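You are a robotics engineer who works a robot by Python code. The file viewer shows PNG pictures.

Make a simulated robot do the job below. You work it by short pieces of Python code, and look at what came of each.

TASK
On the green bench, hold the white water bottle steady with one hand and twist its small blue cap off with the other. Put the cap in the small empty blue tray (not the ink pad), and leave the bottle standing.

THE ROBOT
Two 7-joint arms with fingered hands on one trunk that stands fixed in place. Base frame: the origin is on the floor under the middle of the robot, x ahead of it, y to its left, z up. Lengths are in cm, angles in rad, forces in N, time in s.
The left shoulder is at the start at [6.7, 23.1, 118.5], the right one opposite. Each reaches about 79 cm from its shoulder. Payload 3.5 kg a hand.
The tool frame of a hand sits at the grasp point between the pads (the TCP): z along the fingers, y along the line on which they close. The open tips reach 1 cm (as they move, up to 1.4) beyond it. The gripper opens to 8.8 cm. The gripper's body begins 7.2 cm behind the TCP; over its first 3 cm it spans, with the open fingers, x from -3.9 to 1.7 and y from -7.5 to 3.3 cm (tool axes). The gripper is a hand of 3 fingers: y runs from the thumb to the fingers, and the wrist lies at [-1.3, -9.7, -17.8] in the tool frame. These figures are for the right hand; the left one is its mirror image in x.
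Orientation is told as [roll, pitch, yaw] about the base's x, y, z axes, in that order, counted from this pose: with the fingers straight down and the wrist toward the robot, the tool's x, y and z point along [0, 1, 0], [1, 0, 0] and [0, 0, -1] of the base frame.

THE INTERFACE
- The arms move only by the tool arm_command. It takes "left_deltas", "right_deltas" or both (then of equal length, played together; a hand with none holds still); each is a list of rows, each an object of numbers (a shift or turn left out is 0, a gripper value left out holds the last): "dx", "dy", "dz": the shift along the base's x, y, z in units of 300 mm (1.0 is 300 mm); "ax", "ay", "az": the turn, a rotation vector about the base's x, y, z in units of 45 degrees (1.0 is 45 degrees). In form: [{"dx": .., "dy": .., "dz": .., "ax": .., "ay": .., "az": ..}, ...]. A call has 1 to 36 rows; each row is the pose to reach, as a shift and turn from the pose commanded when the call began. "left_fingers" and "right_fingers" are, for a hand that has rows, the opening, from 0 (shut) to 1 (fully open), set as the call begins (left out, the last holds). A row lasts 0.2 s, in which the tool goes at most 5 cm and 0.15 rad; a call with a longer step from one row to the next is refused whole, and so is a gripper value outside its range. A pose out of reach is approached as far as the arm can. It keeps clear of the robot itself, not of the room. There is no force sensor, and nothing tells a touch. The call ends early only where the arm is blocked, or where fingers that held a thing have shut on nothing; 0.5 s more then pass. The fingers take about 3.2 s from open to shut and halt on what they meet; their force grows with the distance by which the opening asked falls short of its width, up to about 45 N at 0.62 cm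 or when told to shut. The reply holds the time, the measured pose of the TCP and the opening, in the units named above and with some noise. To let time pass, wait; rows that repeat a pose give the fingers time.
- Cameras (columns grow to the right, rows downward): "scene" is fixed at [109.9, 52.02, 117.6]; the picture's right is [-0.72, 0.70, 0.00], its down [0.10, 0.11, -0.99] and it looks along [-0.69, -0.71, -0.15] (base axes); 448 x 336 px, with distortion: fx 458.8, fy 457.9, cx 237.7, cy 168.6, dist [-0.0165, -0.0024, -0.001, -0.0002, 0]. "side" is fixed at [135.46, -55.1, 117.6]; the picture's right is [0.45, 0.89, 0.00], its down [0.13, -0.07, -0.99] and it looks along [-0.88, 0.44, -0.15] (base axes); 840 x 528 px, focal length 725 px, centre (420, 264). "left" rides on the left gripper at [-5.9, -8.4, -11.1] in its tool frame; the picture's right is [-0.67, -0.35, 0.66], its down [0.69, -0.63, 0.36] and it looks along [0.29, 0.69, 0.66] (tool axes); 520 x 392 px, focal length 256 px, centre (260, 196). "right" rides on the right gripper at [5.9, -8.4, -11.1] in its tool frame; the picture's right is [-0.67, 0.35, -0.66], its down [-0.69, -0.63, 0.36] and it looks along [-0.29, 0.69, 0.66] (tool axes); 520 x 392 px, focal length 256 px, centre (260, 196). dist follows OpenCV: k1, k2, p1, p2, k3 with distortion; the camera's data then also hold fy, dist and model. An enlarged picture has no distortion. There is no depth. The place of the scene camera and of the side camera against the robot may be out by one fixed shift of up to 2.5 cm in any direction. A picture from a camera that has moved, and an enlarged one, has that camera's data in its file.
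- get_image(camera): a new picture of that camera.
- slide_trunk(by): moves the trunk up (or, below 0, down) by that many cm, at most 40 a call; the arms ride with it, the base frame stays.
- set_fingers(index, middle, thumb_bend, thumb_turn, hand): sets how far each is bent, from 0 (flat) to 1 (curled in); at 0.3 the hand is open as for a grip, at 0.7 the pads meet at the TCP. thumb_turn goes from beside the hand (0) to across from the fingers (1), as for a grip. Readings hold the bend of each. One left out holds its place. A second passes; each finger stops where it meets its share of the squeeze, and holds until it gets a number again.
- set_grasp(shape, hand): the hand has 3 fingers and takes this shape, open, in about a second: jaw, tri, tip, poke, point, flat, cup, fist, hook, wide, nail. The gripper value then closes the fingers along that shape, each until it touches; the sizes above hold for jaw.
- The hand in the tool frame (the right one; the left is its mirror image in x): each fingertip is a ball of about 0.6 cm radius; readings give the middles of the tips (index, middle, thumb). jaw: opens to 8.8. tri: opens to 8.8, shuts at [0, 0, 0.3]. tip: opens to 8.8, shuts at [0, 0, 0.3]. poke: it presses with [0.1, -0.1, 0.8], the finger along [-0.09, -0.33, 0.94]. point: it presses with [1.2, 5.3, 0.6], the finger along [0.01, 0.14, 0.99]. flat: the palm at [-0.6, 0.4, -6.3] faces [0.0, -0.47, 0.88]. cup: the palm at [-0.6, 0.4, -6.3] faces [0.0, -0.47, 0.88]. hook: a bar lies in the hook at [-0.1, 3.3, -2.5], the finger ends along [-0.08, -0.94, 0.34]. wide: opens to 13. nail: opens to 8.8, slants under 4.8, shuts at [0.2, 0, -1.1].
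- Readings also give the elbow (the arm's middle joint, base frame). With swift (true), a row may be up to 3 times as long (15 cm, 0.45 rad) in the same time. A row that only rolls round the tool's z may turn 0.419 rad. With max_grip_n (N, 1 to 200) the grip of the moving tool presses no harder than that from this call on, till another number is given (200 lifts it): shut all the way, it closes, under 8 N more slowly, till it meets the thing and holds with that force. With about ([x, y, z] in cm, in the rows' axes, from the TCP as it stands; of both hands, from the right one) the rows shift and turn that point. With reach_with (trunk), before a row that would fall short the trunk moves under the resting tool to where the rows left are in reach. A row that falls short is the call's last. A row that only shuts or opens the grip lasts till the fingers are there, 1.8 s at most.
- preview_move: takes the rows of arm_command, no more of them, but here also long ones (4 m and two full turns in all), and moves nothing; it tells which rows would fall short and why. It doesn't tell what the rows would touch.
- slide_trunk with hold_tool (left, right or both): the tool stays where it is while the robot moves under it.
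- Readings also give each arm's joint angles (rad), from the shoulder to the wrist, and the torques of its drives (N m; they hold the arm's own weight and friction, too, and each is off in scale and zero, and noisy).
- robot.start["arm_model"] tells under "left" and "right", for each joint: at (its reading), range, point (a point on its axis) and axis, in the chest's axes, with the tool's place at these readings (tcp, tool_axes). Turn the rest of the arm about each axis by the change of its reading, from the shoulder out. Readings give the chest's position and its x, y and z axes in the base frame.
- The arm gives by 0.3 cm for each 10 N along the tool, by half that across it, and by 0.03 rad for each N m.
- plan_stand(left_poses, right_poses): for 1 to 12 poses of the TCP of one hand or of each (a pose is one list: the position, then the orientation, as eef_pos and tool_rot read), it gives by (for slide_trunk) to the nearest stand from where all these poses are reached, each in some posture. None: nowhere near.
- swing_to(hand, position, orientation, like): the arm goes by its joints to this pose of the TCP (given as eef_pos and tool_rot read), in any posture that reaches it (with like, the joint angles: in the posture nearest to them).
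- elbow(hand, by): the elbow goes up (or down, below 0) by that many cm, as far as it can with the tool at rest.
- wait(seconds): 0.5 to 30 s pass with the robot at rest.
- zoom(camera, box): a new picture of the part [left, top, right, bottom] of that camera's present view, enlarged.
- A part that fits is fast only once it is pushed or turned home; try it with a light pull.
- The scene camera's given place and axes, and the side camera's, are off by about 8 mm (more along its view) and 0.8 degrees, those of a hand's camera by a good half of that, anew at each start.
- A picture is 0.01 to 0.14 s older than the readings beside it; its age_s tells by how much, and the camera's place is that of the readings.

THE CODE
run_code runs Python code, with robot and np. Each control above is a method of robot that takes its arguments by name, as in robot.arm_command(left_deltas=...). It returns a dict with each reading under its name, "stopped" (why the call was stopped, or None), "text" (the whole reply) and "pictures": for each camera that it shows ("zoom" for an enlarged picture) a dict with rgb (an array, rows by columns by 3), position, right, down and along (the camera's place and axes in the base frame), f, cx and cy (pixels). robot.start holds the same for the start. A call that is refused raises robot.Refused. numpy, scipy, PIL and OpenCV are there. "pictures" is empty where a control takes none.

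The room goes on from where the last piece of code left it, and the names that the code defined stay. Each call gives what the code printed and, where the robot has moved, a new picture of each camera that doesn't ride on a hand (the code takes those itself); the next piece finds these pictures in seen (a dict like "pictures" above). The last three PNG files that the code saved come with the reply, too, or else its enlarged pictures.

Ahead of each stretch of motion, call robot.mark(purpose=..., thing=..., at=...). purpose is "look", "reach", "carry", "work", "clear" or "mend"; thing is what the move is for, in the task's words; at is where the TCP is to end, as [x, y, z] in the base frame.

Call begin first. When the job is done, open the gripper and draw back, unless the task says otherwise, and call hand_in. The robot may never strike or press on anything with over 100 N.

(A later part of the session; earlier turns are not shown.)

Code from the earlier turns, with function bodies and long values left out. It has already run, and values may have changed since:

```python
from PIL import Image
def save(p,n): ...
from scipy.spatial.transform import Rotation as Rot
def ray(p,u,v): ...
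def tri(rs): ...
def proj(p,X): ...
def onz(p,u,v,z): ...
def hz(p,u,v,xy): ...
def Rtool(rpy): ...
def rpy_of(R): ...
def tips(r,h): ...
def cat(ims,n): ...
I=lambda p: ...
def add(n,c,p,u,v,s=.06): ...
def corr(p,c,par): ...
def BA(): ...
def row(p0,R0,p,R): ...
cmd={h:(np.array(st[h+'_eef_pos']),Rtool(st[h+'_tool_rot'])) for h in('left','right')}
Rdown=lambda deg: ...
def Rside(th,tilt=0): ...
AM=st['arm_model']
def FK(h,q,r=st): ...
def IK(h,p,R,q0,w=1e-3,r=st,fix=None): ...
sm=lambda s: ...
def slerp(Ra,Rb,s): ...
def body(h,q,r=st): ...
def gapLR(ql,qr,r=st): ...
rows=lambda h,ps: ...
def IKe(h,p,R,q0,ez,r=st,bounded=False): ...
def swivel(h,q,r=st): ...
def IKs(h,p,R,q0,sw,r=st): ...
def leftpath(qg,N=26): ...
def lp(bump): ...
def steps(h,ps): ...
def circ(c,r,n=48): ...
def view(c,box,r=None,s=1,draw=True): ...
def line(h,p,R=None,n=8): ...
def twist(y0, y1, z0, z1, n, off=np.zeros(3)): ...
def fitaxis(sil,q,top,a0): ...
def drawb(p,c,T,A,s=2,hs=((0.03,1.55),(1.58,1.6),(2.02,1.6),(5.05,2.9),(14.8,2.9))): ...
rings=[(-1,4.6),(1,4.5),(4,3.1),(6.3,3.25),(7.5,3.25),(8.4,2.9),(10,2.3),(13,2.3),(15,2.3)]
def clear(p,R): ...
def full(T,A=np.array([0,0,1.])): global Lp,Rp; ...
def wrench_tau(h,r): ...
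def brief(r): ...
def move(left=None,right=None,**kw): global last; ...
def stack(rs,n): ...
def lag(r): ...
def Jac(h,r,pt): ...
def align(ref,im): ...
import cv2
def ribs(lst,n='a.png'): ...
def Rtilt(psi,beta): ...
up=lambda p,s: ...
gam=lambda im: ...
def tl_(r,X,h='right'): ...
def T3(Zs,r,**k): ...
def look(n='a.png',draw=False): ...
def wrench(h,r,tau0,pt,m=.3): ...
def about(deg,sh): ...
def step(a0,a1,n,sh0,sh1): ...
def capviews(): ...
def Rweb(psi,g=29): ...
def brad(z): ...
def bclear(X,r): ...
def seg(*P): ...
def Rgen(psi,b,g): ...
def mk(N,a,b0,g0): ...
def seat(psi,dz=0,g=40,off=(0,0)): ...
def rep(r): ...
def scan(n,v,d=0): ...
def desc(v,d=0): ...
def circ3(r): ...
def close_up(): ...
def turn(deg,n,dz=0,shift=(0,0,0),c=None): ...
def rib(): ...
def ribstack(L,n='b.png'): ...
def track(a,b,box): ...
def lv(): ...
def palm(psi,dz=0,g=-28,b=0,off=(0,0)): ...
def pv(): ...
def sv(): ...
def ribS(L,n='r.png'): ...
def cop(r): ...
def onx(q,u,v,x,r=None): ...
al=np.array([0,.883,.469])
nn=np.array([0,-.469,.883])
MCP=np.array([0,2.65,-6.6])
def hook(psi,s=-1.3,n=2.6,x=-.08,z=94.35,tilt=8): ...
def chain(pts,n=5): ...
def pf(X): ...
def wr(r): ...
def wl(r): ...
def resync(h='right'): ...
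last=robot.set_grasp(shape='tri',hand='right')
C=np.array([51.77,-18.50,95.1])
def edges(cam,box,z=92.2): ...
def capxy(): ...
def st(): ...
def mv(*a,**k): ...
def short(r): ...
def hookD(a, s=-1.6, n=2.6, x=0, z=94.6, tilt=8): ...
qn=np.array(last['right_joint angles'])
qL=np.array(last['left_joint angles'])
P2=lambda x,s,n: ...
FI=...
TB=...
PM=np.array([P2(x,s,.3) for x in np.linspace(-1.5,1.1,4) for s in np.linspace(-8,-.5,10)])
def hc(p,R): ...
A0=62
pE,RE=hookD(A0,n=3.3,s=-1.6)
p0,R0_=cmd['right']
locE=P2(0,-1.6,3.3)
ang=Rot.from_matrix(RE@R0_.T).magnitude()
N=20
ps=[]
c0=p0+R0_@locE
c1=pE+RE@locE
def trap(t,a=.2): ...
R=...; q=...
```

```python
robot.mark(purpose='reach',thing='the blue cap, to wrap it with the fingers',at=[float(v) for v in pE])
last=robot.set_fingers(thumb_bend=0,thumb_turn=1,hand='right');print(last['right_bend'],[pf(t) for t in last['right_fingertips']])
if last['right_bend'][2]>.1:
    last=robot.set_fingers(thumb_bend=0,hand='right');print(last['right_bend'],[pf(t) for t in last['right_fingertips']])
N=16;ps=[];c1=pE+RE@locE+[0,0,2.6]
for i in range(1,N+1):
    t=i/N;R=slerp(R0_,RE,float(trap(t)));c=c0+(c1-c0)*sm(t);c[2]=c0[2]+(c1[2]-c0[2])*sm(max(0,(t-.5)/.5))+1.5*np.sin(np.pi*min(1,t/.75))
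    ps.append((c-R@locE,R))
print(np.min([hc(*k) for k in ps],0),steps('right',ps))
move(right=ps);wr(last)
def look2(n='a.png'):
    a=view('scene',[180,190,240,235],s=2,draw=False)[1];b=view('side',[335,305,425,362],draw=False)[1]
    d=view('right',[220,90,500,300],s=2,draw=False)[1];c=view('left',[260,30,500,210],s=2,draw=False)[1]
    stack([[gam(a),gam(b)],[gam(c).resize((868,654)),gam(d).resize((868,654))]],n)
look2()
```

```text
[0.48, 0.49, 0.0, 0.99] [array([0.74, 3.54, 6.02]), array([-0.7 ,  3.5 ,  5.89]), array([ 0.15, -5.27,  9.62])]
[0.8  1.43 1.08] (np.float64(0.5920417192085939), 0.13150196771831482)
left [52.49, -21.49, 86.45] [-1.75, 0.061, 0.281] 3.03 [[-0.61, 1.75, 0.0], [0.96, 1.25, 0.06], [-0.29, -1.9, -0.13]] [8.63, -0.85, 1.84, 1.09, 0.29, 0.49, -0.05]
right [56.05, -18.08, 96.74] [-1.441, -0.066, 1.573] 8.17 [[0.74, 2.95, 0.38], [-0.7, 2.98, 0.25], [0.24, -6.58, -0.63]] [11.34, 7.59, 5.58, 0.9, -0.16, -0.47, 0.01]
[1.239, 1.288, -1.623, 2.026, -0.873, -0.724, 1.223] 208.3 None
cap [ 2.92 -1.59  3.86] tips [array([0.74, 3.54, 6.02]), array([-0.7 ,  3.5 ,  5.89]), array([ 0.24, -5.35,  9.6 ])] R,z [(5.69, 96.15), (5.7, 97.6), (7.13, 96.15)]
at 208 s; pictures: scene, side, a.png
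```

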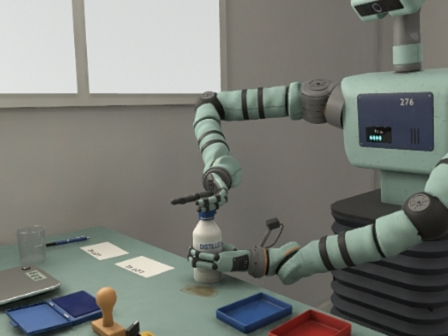

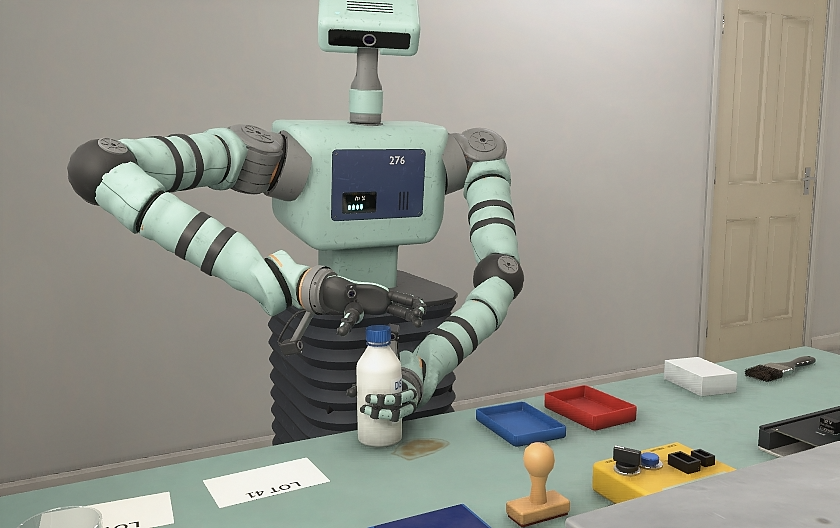

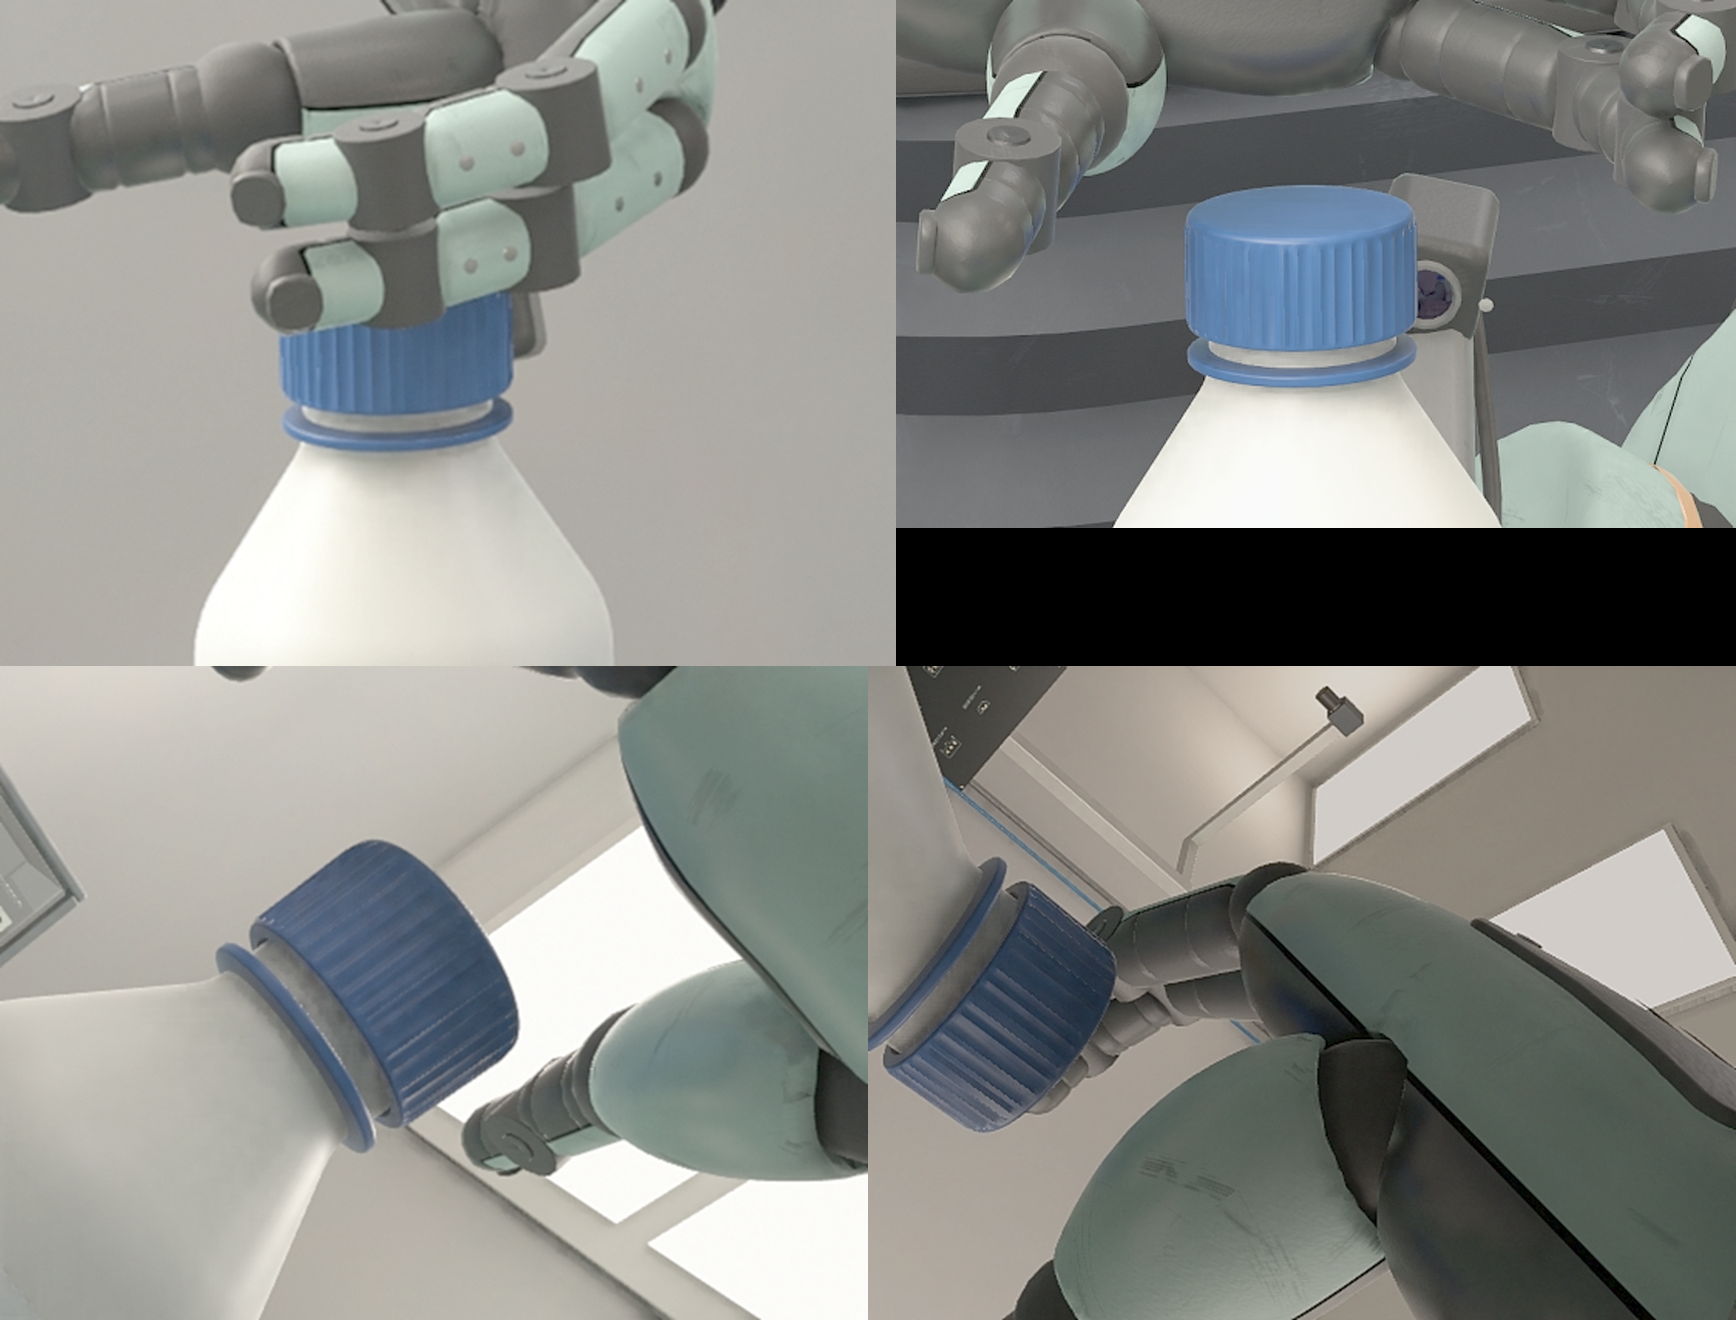

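```python
LV0=lv();SV0=sv()
p,R=hookD(A0,n=3.0,s=-1.6,z=94.65)
move(right=line('right',p,R,4));wr(last)
tau0=np.array(last['right_joint torques']);tau0L=np.array(last['left_joint torques']);rfree=last
def sf(**k):
    global last
    last=robot.set_fingers(hand='right',**k);print(last['right_bend'],last['stopped']);wr(last)
sf(index=.8,middle=.8)
look2()
```

```text
left [52.49, -21.49, 86.45] [-1.75, 0.061, 0.281] 3.03 [[-0.61, 1.75, 0.0], [0.96, 1.25, 0.06], [-0.29, -1.9, -0.13]] [8.57, -0.8, 1.78, 1.13, 0.25, 0.49, -0.04]
right [56.37, -18.22, 94.41] [-1.443, -0.069, 1.57] 8.17 [[0.74, 2.95, 0.38], [-0.7, 2.98, 0.25], [0.24, -6.58, -0.63]] [12.07, 7.38, 5.56, 1.45, -0.09, -0.45, -0.05]
[1.21, 1.244, -1.648, 1.965, -0.942, -0.757, 1.29] 209.4 None
cap [ 0.66 -1.64  3.19] tips [array([0.74, 3.54, 6.02]), array([-0.7 ,  3.5 ,  5.89]), array([ 0.24, -5.35,  9.6 ])] R,z [(5.88, 93.83), (5.89, 95.28), (7.41, 93.8)]
[0.8, 0.8, 0.0, 0.99] None
cap [ 0.68 -1.63  3.18] tips [array([ 0.37, -0.53,  6.51]), array([-0.79, -0.52,  6.36]), array([ 0.24, -5.35,  9.6 ])] R,z [(3.51, 94.14), (3.53, 95.31), (7.42, 93.82)]
at 210 s; pictures: scene, side, a.png
```

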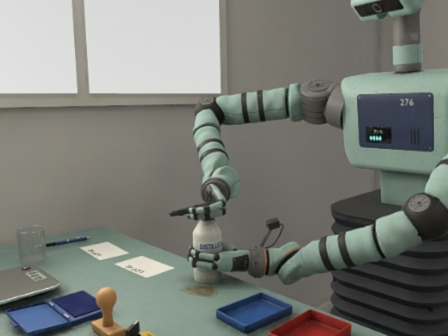

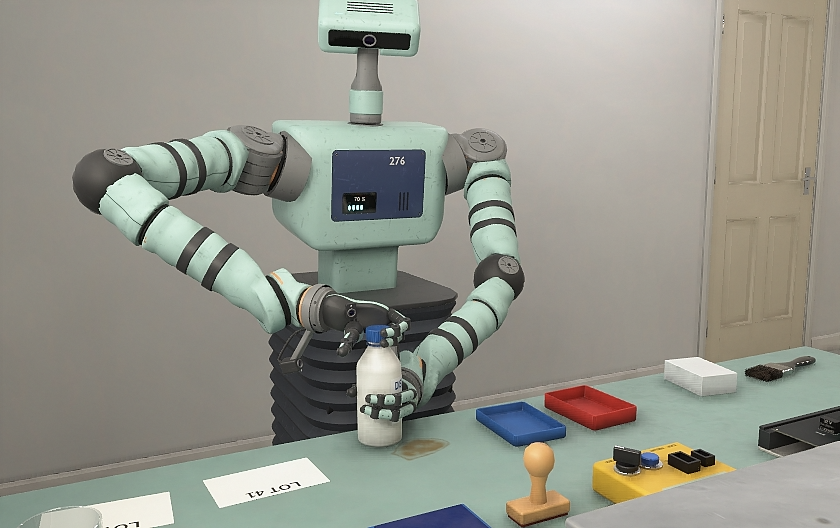

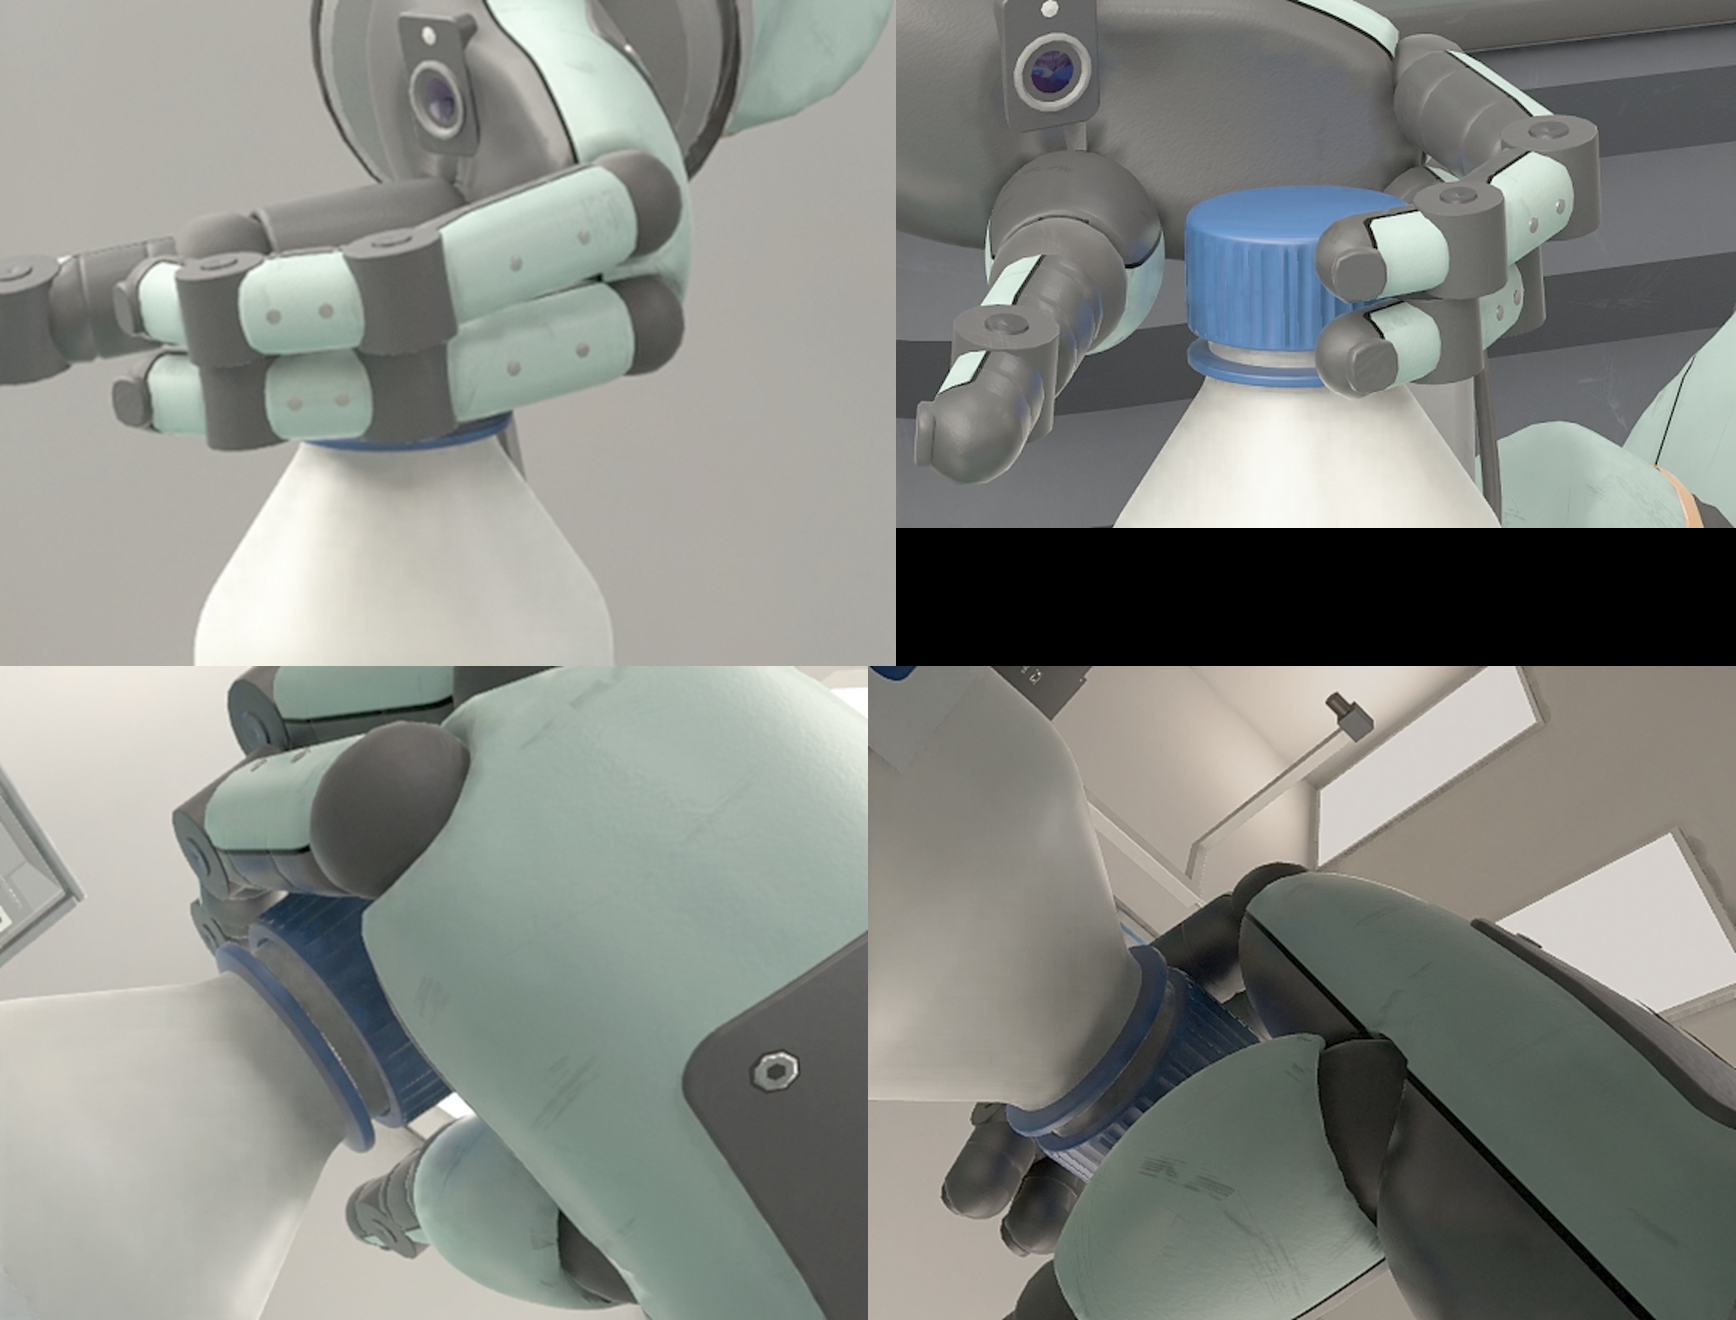

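```python
robot.mark(purpose='work',thing='wrap and twist the blue cap',at=[float(v) for v in hookD(A0+40)[0]])
def st2():
    x,_=wrench('right',last,tau0,np.array([C[0],C[1],94.4]),m=.15);R=Rtool(last['right_tool_rot'])
    xl,_=wrench('left',last,tau0L,np.array([C[0],C[1],94.4]),m=.15)
    Bm=np.array([[0,0,-1],R@al,R@nn])
    print('a',round(np.degrees(np.arctan2((R@al)[1],(R@al)[0])),1),'F(x,s,n)',(Bm@x[:3]).round(1),'T',x[5].round(2),'| left F',(Bm@xl[:3]).round(1),'T',xl[5].round(2),'Lrot',last['left_tool_rot'],last['left_eef_pos'],last['right_bend']);wr(last)
def mq(**k):
    import io,contextlib
    with contextlib.redirect_stdout(io.StringIO()):move(**k)
    if last['stopped']:print('STOP',last['stopped']);resync();resync('left')
    st2()
p,R=hookD(A0,n=2.5,s=-1.6,z=94.5)
mq(right=line('right',p,R,2))
sf(index=1,middle=1);st2()
look2()
```

```text
a 62.2 F(x,s,n) [ 0.6 -2.2  3. ] T 0.26 | left F [-0.1 -0.  -0.5] T 0.0 Lrot [-1.749, 0.061, 0.277] [52.5, -21.5, 86.46] [0.8, 0.8, 0.0, 0.99]
cap [ 0.45 -1.51  2.57] tips [array([ 0.41, -0.74,  6.53]), array([-0.79, -0.52,  6.36]), array([ 0.24, -5.35,  9.6 ])] R,z [(3.99, 93.78), (4.05, 95.0), (7.97, 93.51)]
[0.92, 0.98, 0.0, 0.99] None
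cap [ 0.65 -1.51  2.53] tips [array([ 0.6 , -1.82,  4.38]), array([-0.79, -2.12,  3.36]), array([ 0.24, -5.35,  9.6 ])] R,z [(1.87, 94.1), (1.19, 95.62), (8.04, 93.73)]
a 62.2 F(x,s,n) [ 7.6  1.3 -0.3] T 0.58 | left F [-0.3 -0.8  0.1] T 0.17 Lrot [-1.749, 0.06, 0.282] [52.47, -21.5, 86.46] [0.92, 0.98, 0.0, 0.99]
cap [ 0.65 -1.51  2.53] tips [array([ 0.6 , -1.82,  4.38]), array([-0.79, -2.12,  3.36]), array([ 0.24, -5.35,  9.6 ])] R,z [(1.87, 94.1), (1.19, 95.62), (8.04, 93.73)]
at 212 s; pictures: scene, side, a.png
```

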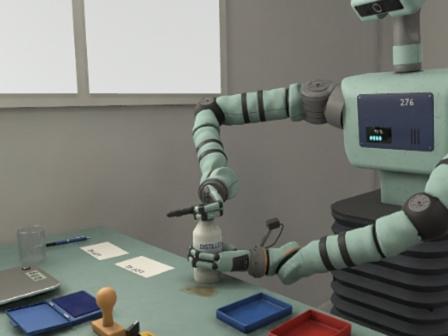

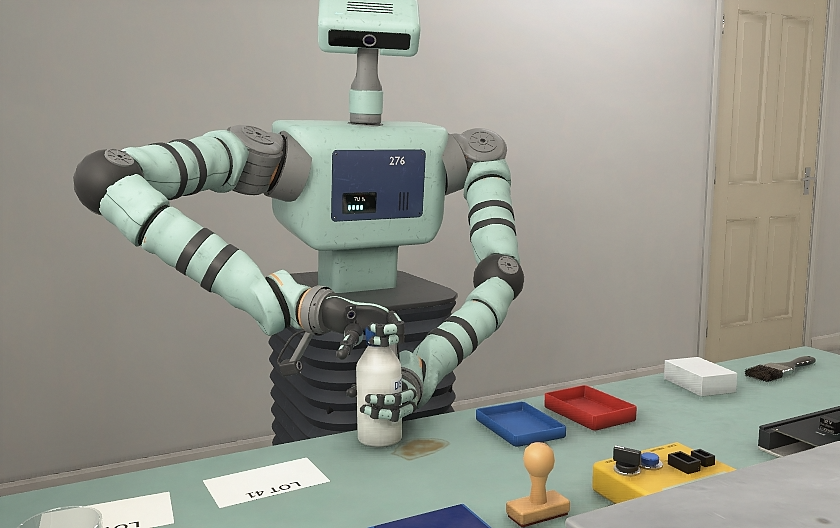

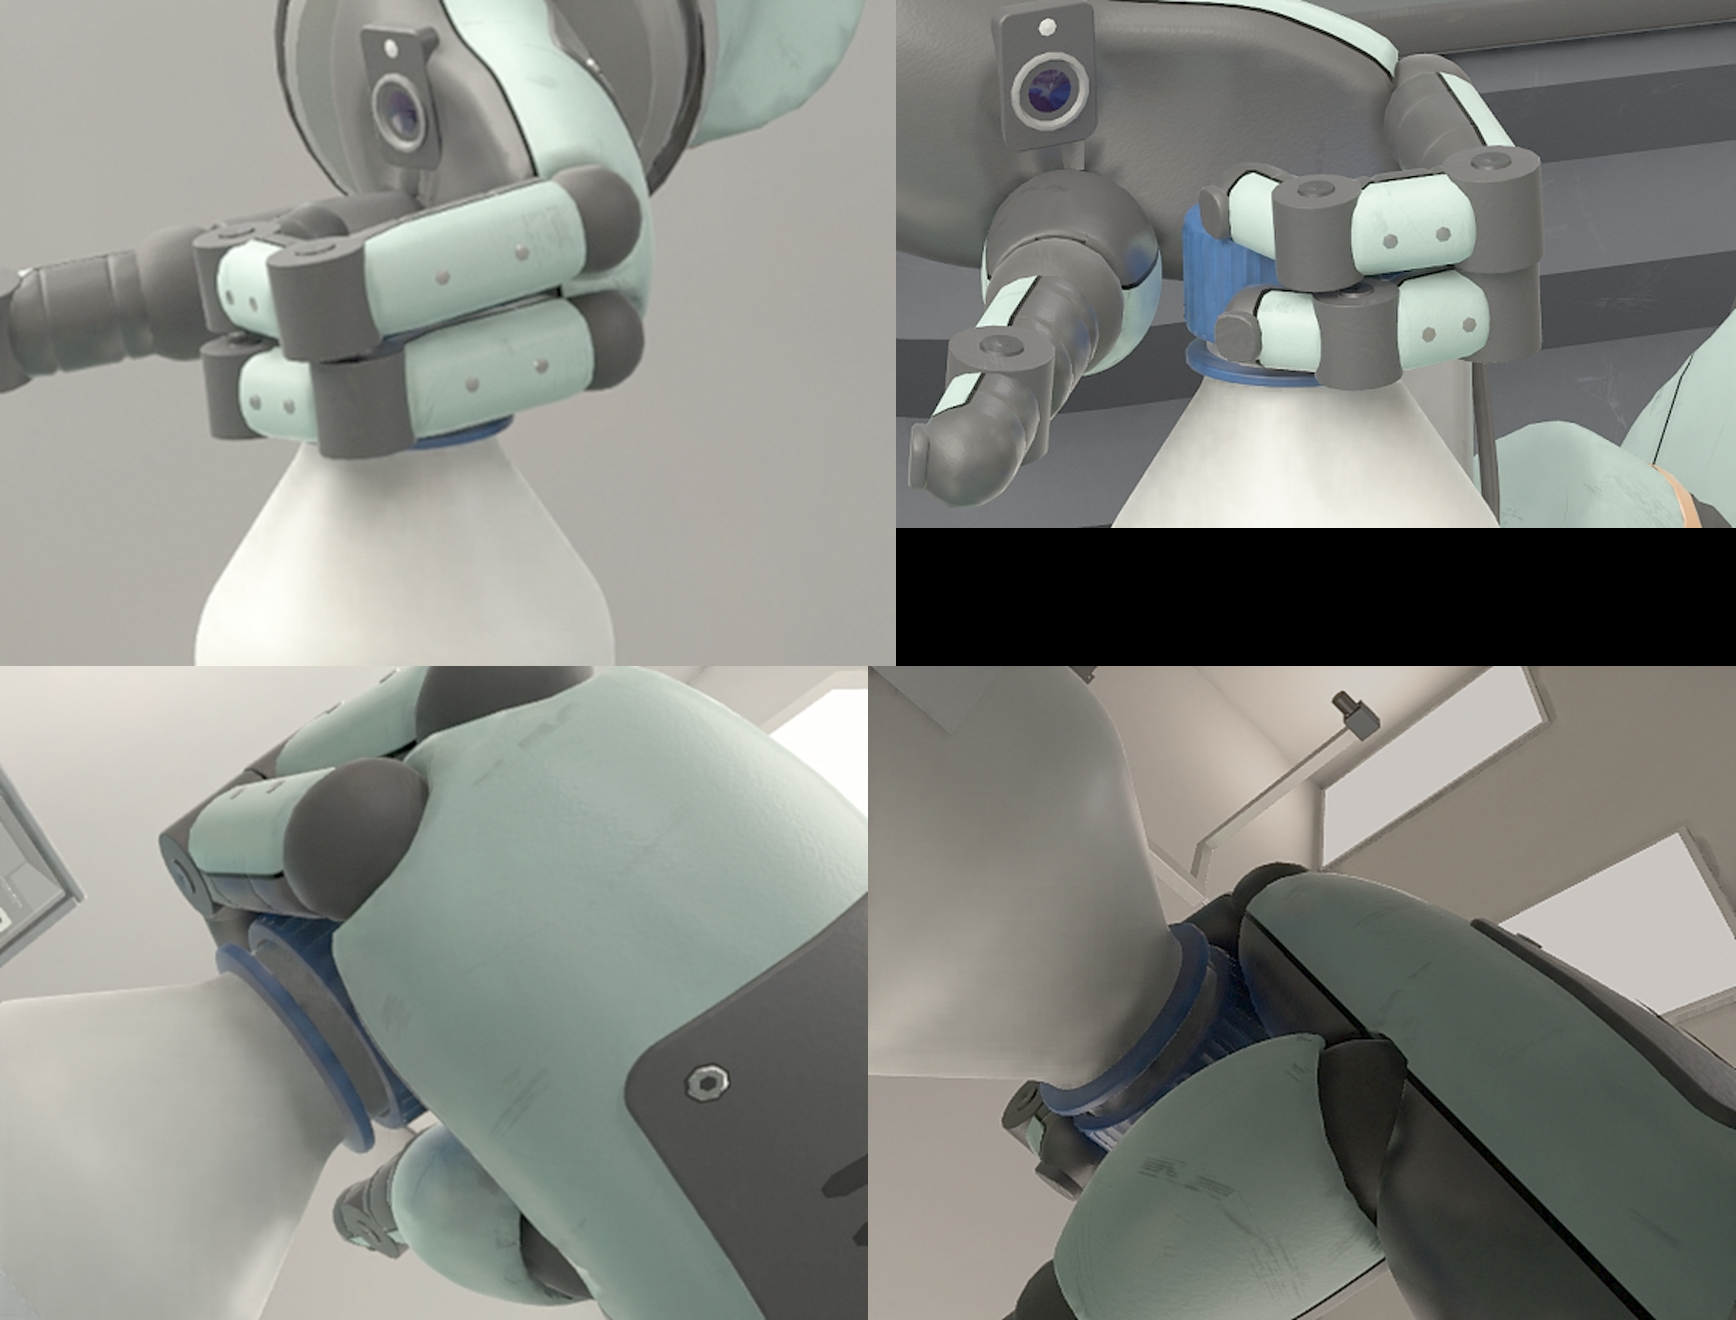

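```python
def rv_():return view('right',[240,165,340,265],draw=False)[1]
def lab():return view('side',[350,370,410,410],draw=False)[1]
S=[sv()];RV=[rv_()];LB=[lab()]
for k in range(2):
    mq(right=turn(8,1));S.append(sv());RV.append(rv_());LB.append(lab())
stack([[gam(s_).resize((630,396)) for s_ in S],[gam(gam(s_)).resize((630,475)) for s_ in RV],[s_.resize((630,396)) for s_ in LB]],'a.png')
```

```text
a 69.9 F(x,s,n) [ 3.7  1.8 -3.3] T -0.08 | left F [ 0.7 -0.7  1.2] T 0.19 Lrot [-1.75, 0.064, 0.286] [52.49, -21.45, 86.46] [0.91, 0.98, 0.0, 0.99]
cap [ 0.5  -1.65  2.48] tips [array([ 0.59, -1.7 ,  4.32]), array([-0.91, -2.02,  3.34]), array([ 0.24, -5.35,  9.6 ])] R,z [(1.81, 93.98), (1.1, 95.6), (7.99, 93.61)]
a 78.0 F(x,s,n) [11.2  2.4 -1.8] T 0.18 | left F [0.1 0.1 0.9] T -0.28 Lrot [-1.747, 0.062, 0.289] [52.47, -21.44, 86.46] [0.92, 1.0, 0.0, 0.99]
cap [ 0.79 -1.62  2.43] tips [array([ 0.59, -1.87,  4.3 ]), array([-0.54, -1.9 ,  2.61]), array([ 0.24, -5.35,  9.6 ])] R,z [(1.9, 94.25), (0.46, 95.61), (8.09, 93.86)]
at 214 s; pictures: scene, side, a.png
```

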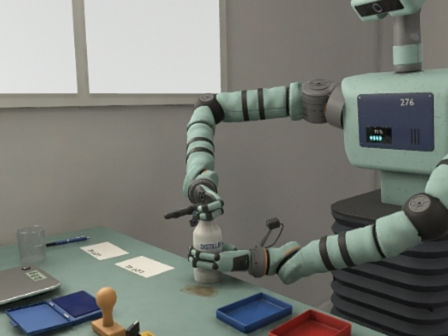

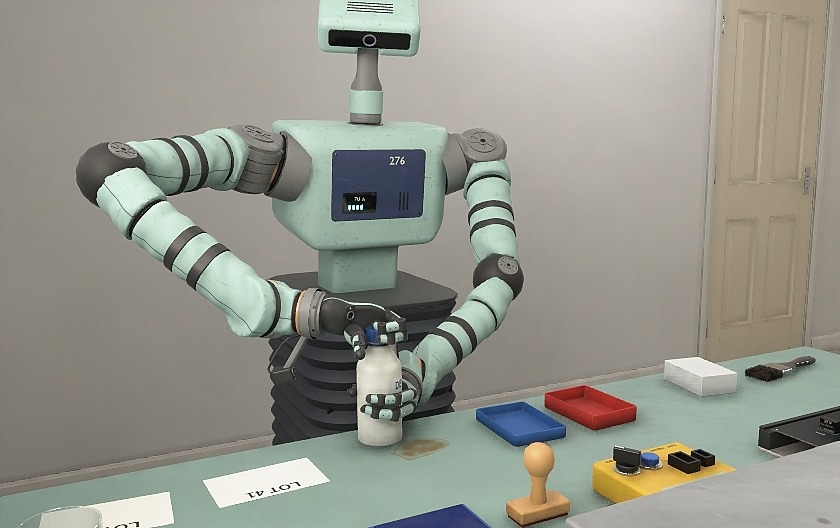

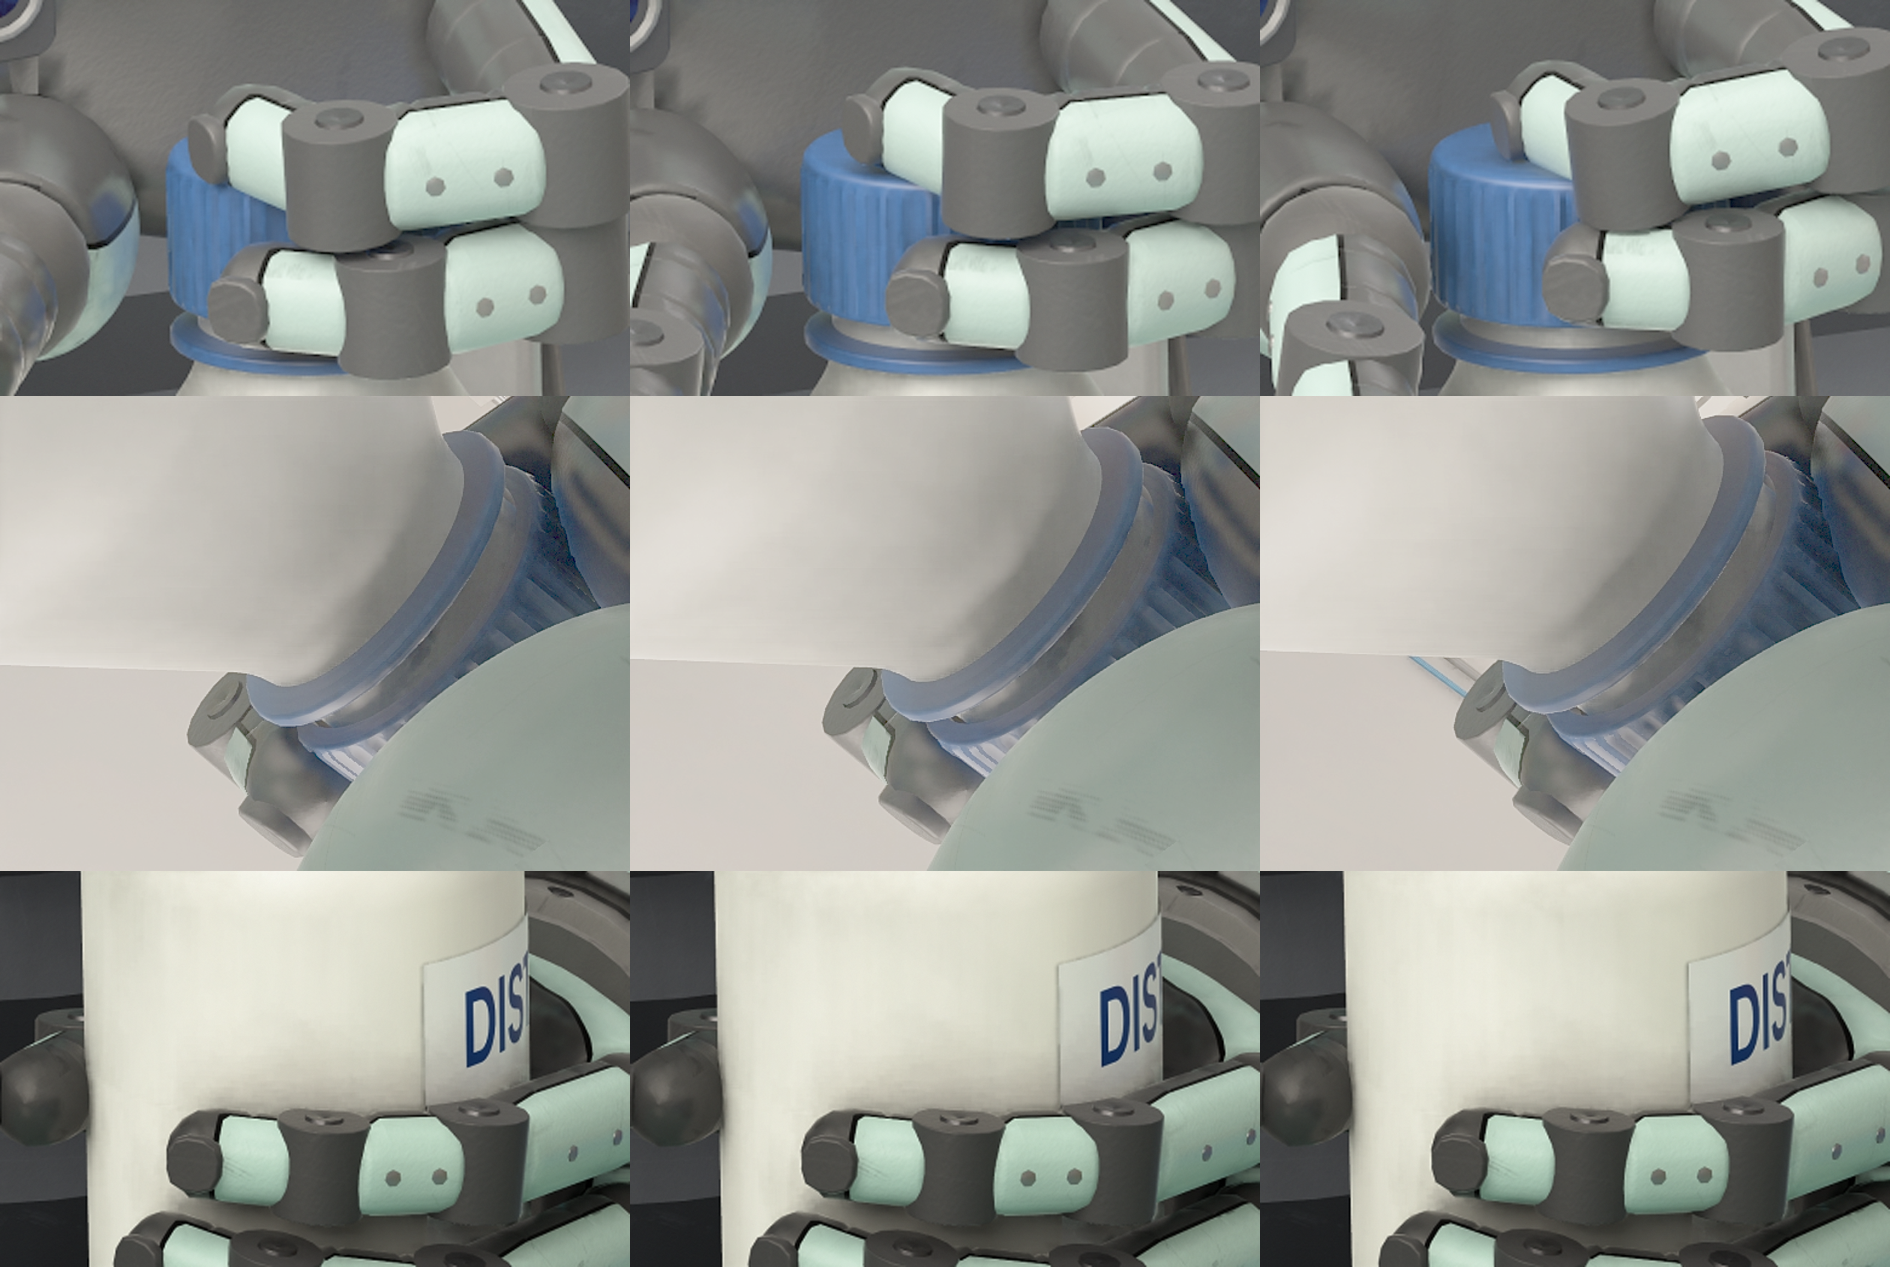

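```python
ribS([SV0]+S,'r.png')
def hp(im,box,sc=2,k=10):
    b=np.array(im)[:,:,2].astype(np.float32);w=(cv2.GaussianBlur(b,(0,0),1.2)-cv2.GaussianBlur(b,(0,0),10))*k+128
    o=Image.fromarray(np.clip(w,0,255).astype(np.uint8)).convert('RGB').crop(box);return o.resize((o.width*sc,o.height*sc),Image.BICUBIC)
print(RV[0].size)
cat([hp(r_,(320,40,520,260),3) for r_ in RV],'b.png');print(last['text'])
```

```text
[0 0] [-4  4] [3 1] [ 0 -2] (520, 392)
time_s: 213.8
left_eef_pos: [52.47, -21.44, 86.46]
left_tool_rot: [-1.747, 0.062, 0.289]
left_finger_gap: 3.03
left_shape: jaw
left_bend: [0.62, 0.67, 0.57, 1.0]
left_fingertips: [[-0.61, 1.75, 0.0], [0.96, 1.25, 0.06], [-0.29, -1.9, -0.13]]
left_joint angles: [0.948, -0.054, -1.323, 0.888, -1.148, -0.859, -2.054]
left_joint torques: [9.11, -0.9, 1.62, 0.81, 0.24, 0.67, 0.02]
left_elbow: [26.75, 15.9, 94.85]
right_eef_pos: [56.87, -17.15, 94.42]
right_tool_rot: [-1.441, -0.061, 1.846]
right_finger_gap: 4.88
right_shape: fingers
right_bend: [0.92, 1.0, 0.0, 0.99]
right_fingertips: [[0.59, -1.02, -3.68], [-0.54, -0.25, -5.19], [0.24, -6.58, -0.63]]
right_joint angles: [1.269, 1.237, -1.698, 1.792, -1.656, -0.658, 1.934]
right_joint torques: [7.09, 2.99, 0.28, 2.15, -0.26, 0.91, 0.46]
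right_elbow: [25.82, -46.92, 114.76]
right joints allow a turn about the tool's z of: [2.269, -0.524]
trunk travel left (down, up): [-23.6, 21.9]
chest position: [0.96, -0.26, 115.8]
chest axes: [[0.9916, 0.0001, -0.1291], [0.0, 1.0, 0.0009], [0.1291, -0.0009, 0.9916]]
at 214 s; pictures: r.png, b.png
```

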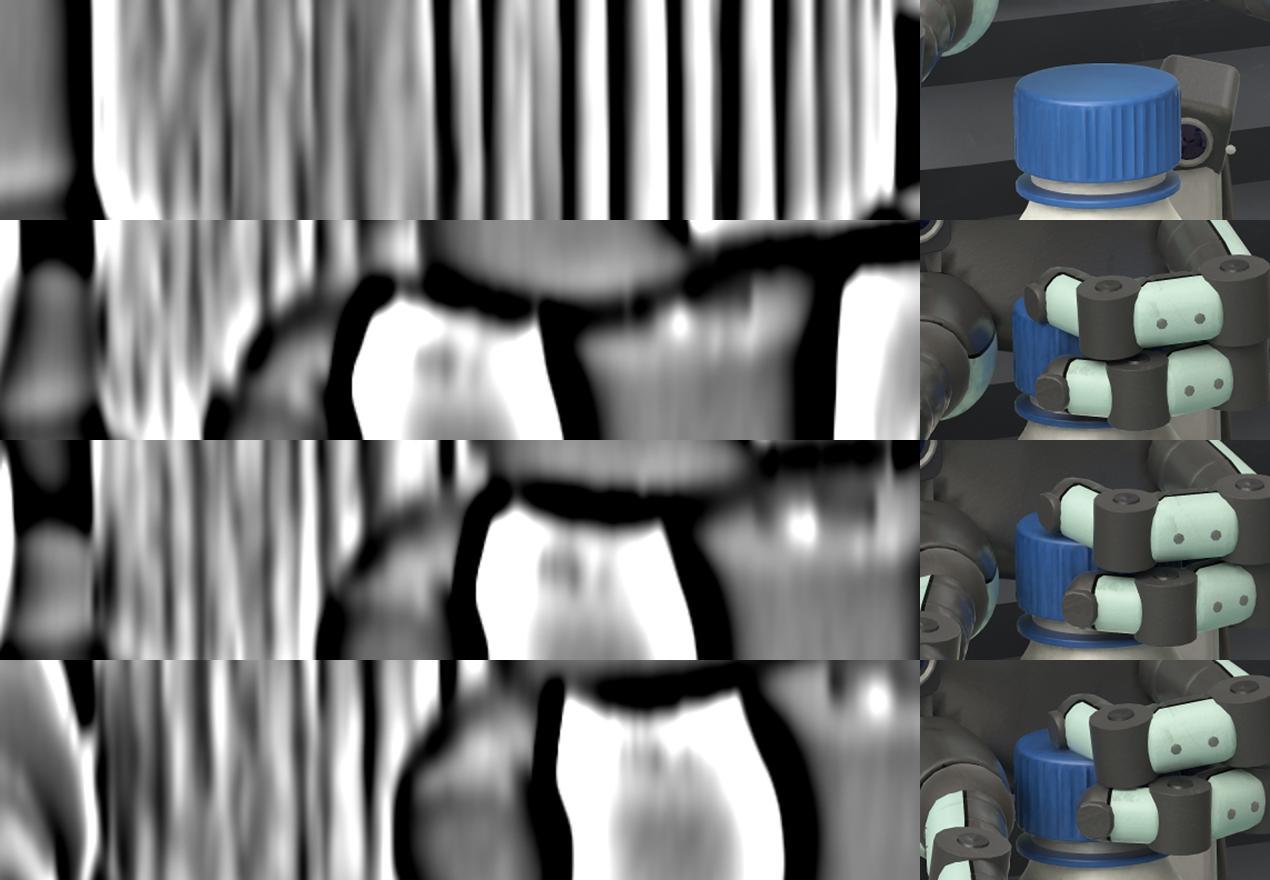

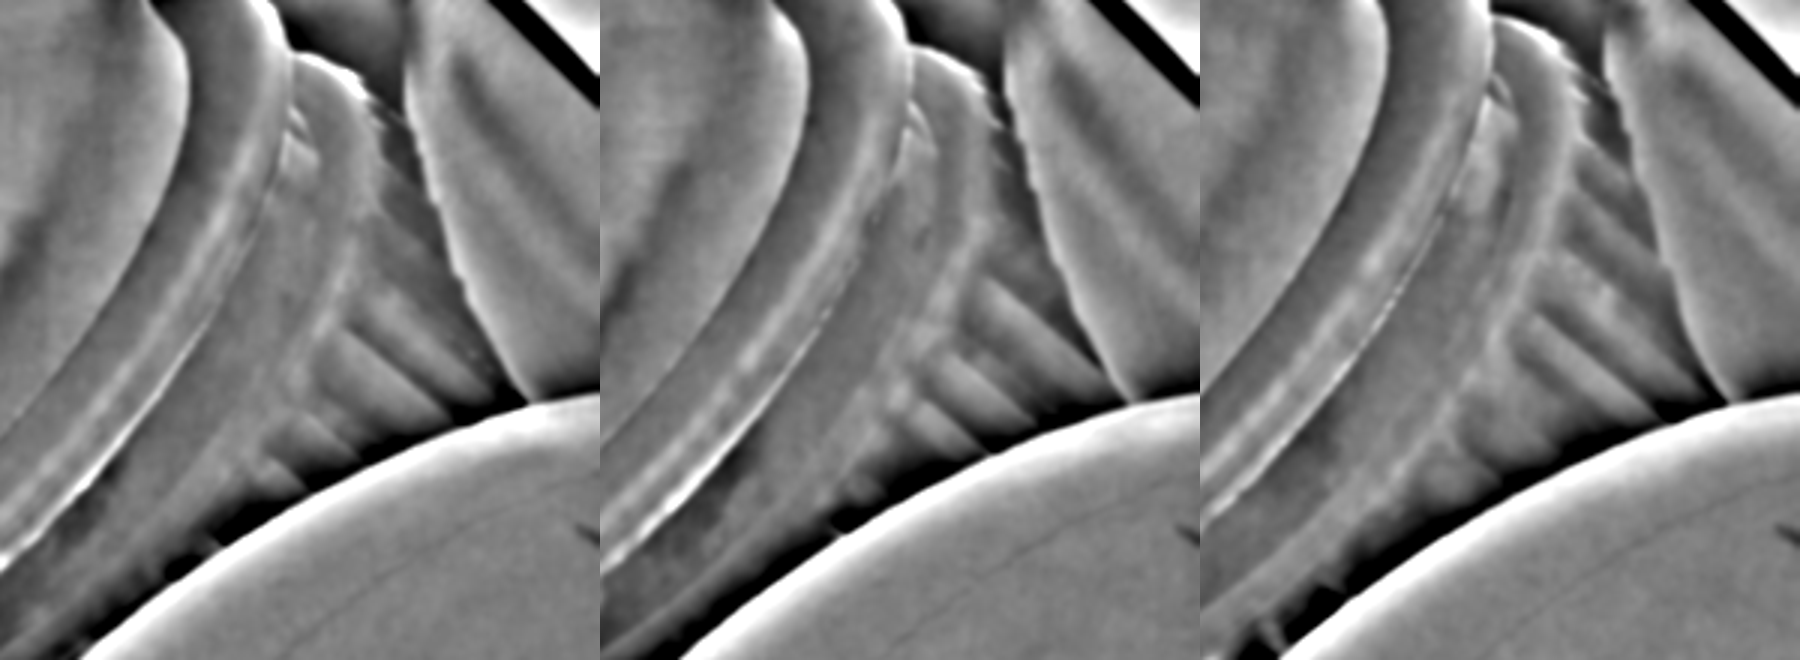

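```python
sf(thumb_bend=.9);st2()
sf(thumb_bend=.9);st2()
look2()
```

```text
[0.91, 1.0, 0.86, 1.0] None
cap [ 0.68 -1.6   2.43] tips [array([ 0.57, -1.54,  4.12]), array([-0.71, -1.67,  2.76]), array([-0.5 ,  1.48,  5.93])] R,z [(1.69, 94.19), (0.53, 95.65), (4.76, 94.99)]
a 78.3 F(x,s,n) [ 8.3  8.  -2.6] T 0.24 | left F [ 1.3 -2.9  1.7] T -0.37 Lrot [-1.749, 0.064, 0.289] [52.46, -21.32, 86.4] [0.91, 1.0, 0.86, 1.0]
cap [ 0.68 -1.6   2.43] tips [array([ 0.57, -1.54,  4.12]), array([-0.71, -1.67,  2.76]), array([-0.5 ,  1.48,  5.93])] R,z [(1.69, 94.19), (0.53, 95.65), (4.76, 94.99)]
[0.91, 0.96, 0.88, 1.0] None
cap [ 0.67 -1.55  2.37] tips [array([ 0.85, -1.45,  4.12]), array([-1.  , -1.67,  3.44]), array([0.54, 1.54, 5.4 ])] R,z [(1.71, 93.91), (1.29, 95.83), (4.32, 94.03)]
a 78.5 F(x,s,n) [ 7.8  9.3 -4.4] T 0.24 | left F [ 1.6 -2.8  2. ] T -0.48 Lrot [-1.749, 0.064, 0.289] [52.48, -21.31, 86.39] [0.91, 0.96, 0.88, 1.0]
cap [ 0.67 -1.55  2.37] tips [array([ 0.85, -1.45,  4.12]), array([-1.  , -1.67,  3.44]), array([0.54, 1.54, 5.4 ])] R,z [(1.71, 93.91), (1.29, 95.83), (4.32, 94.03)]
at 216 s; pictures: scene, side, a.png
```

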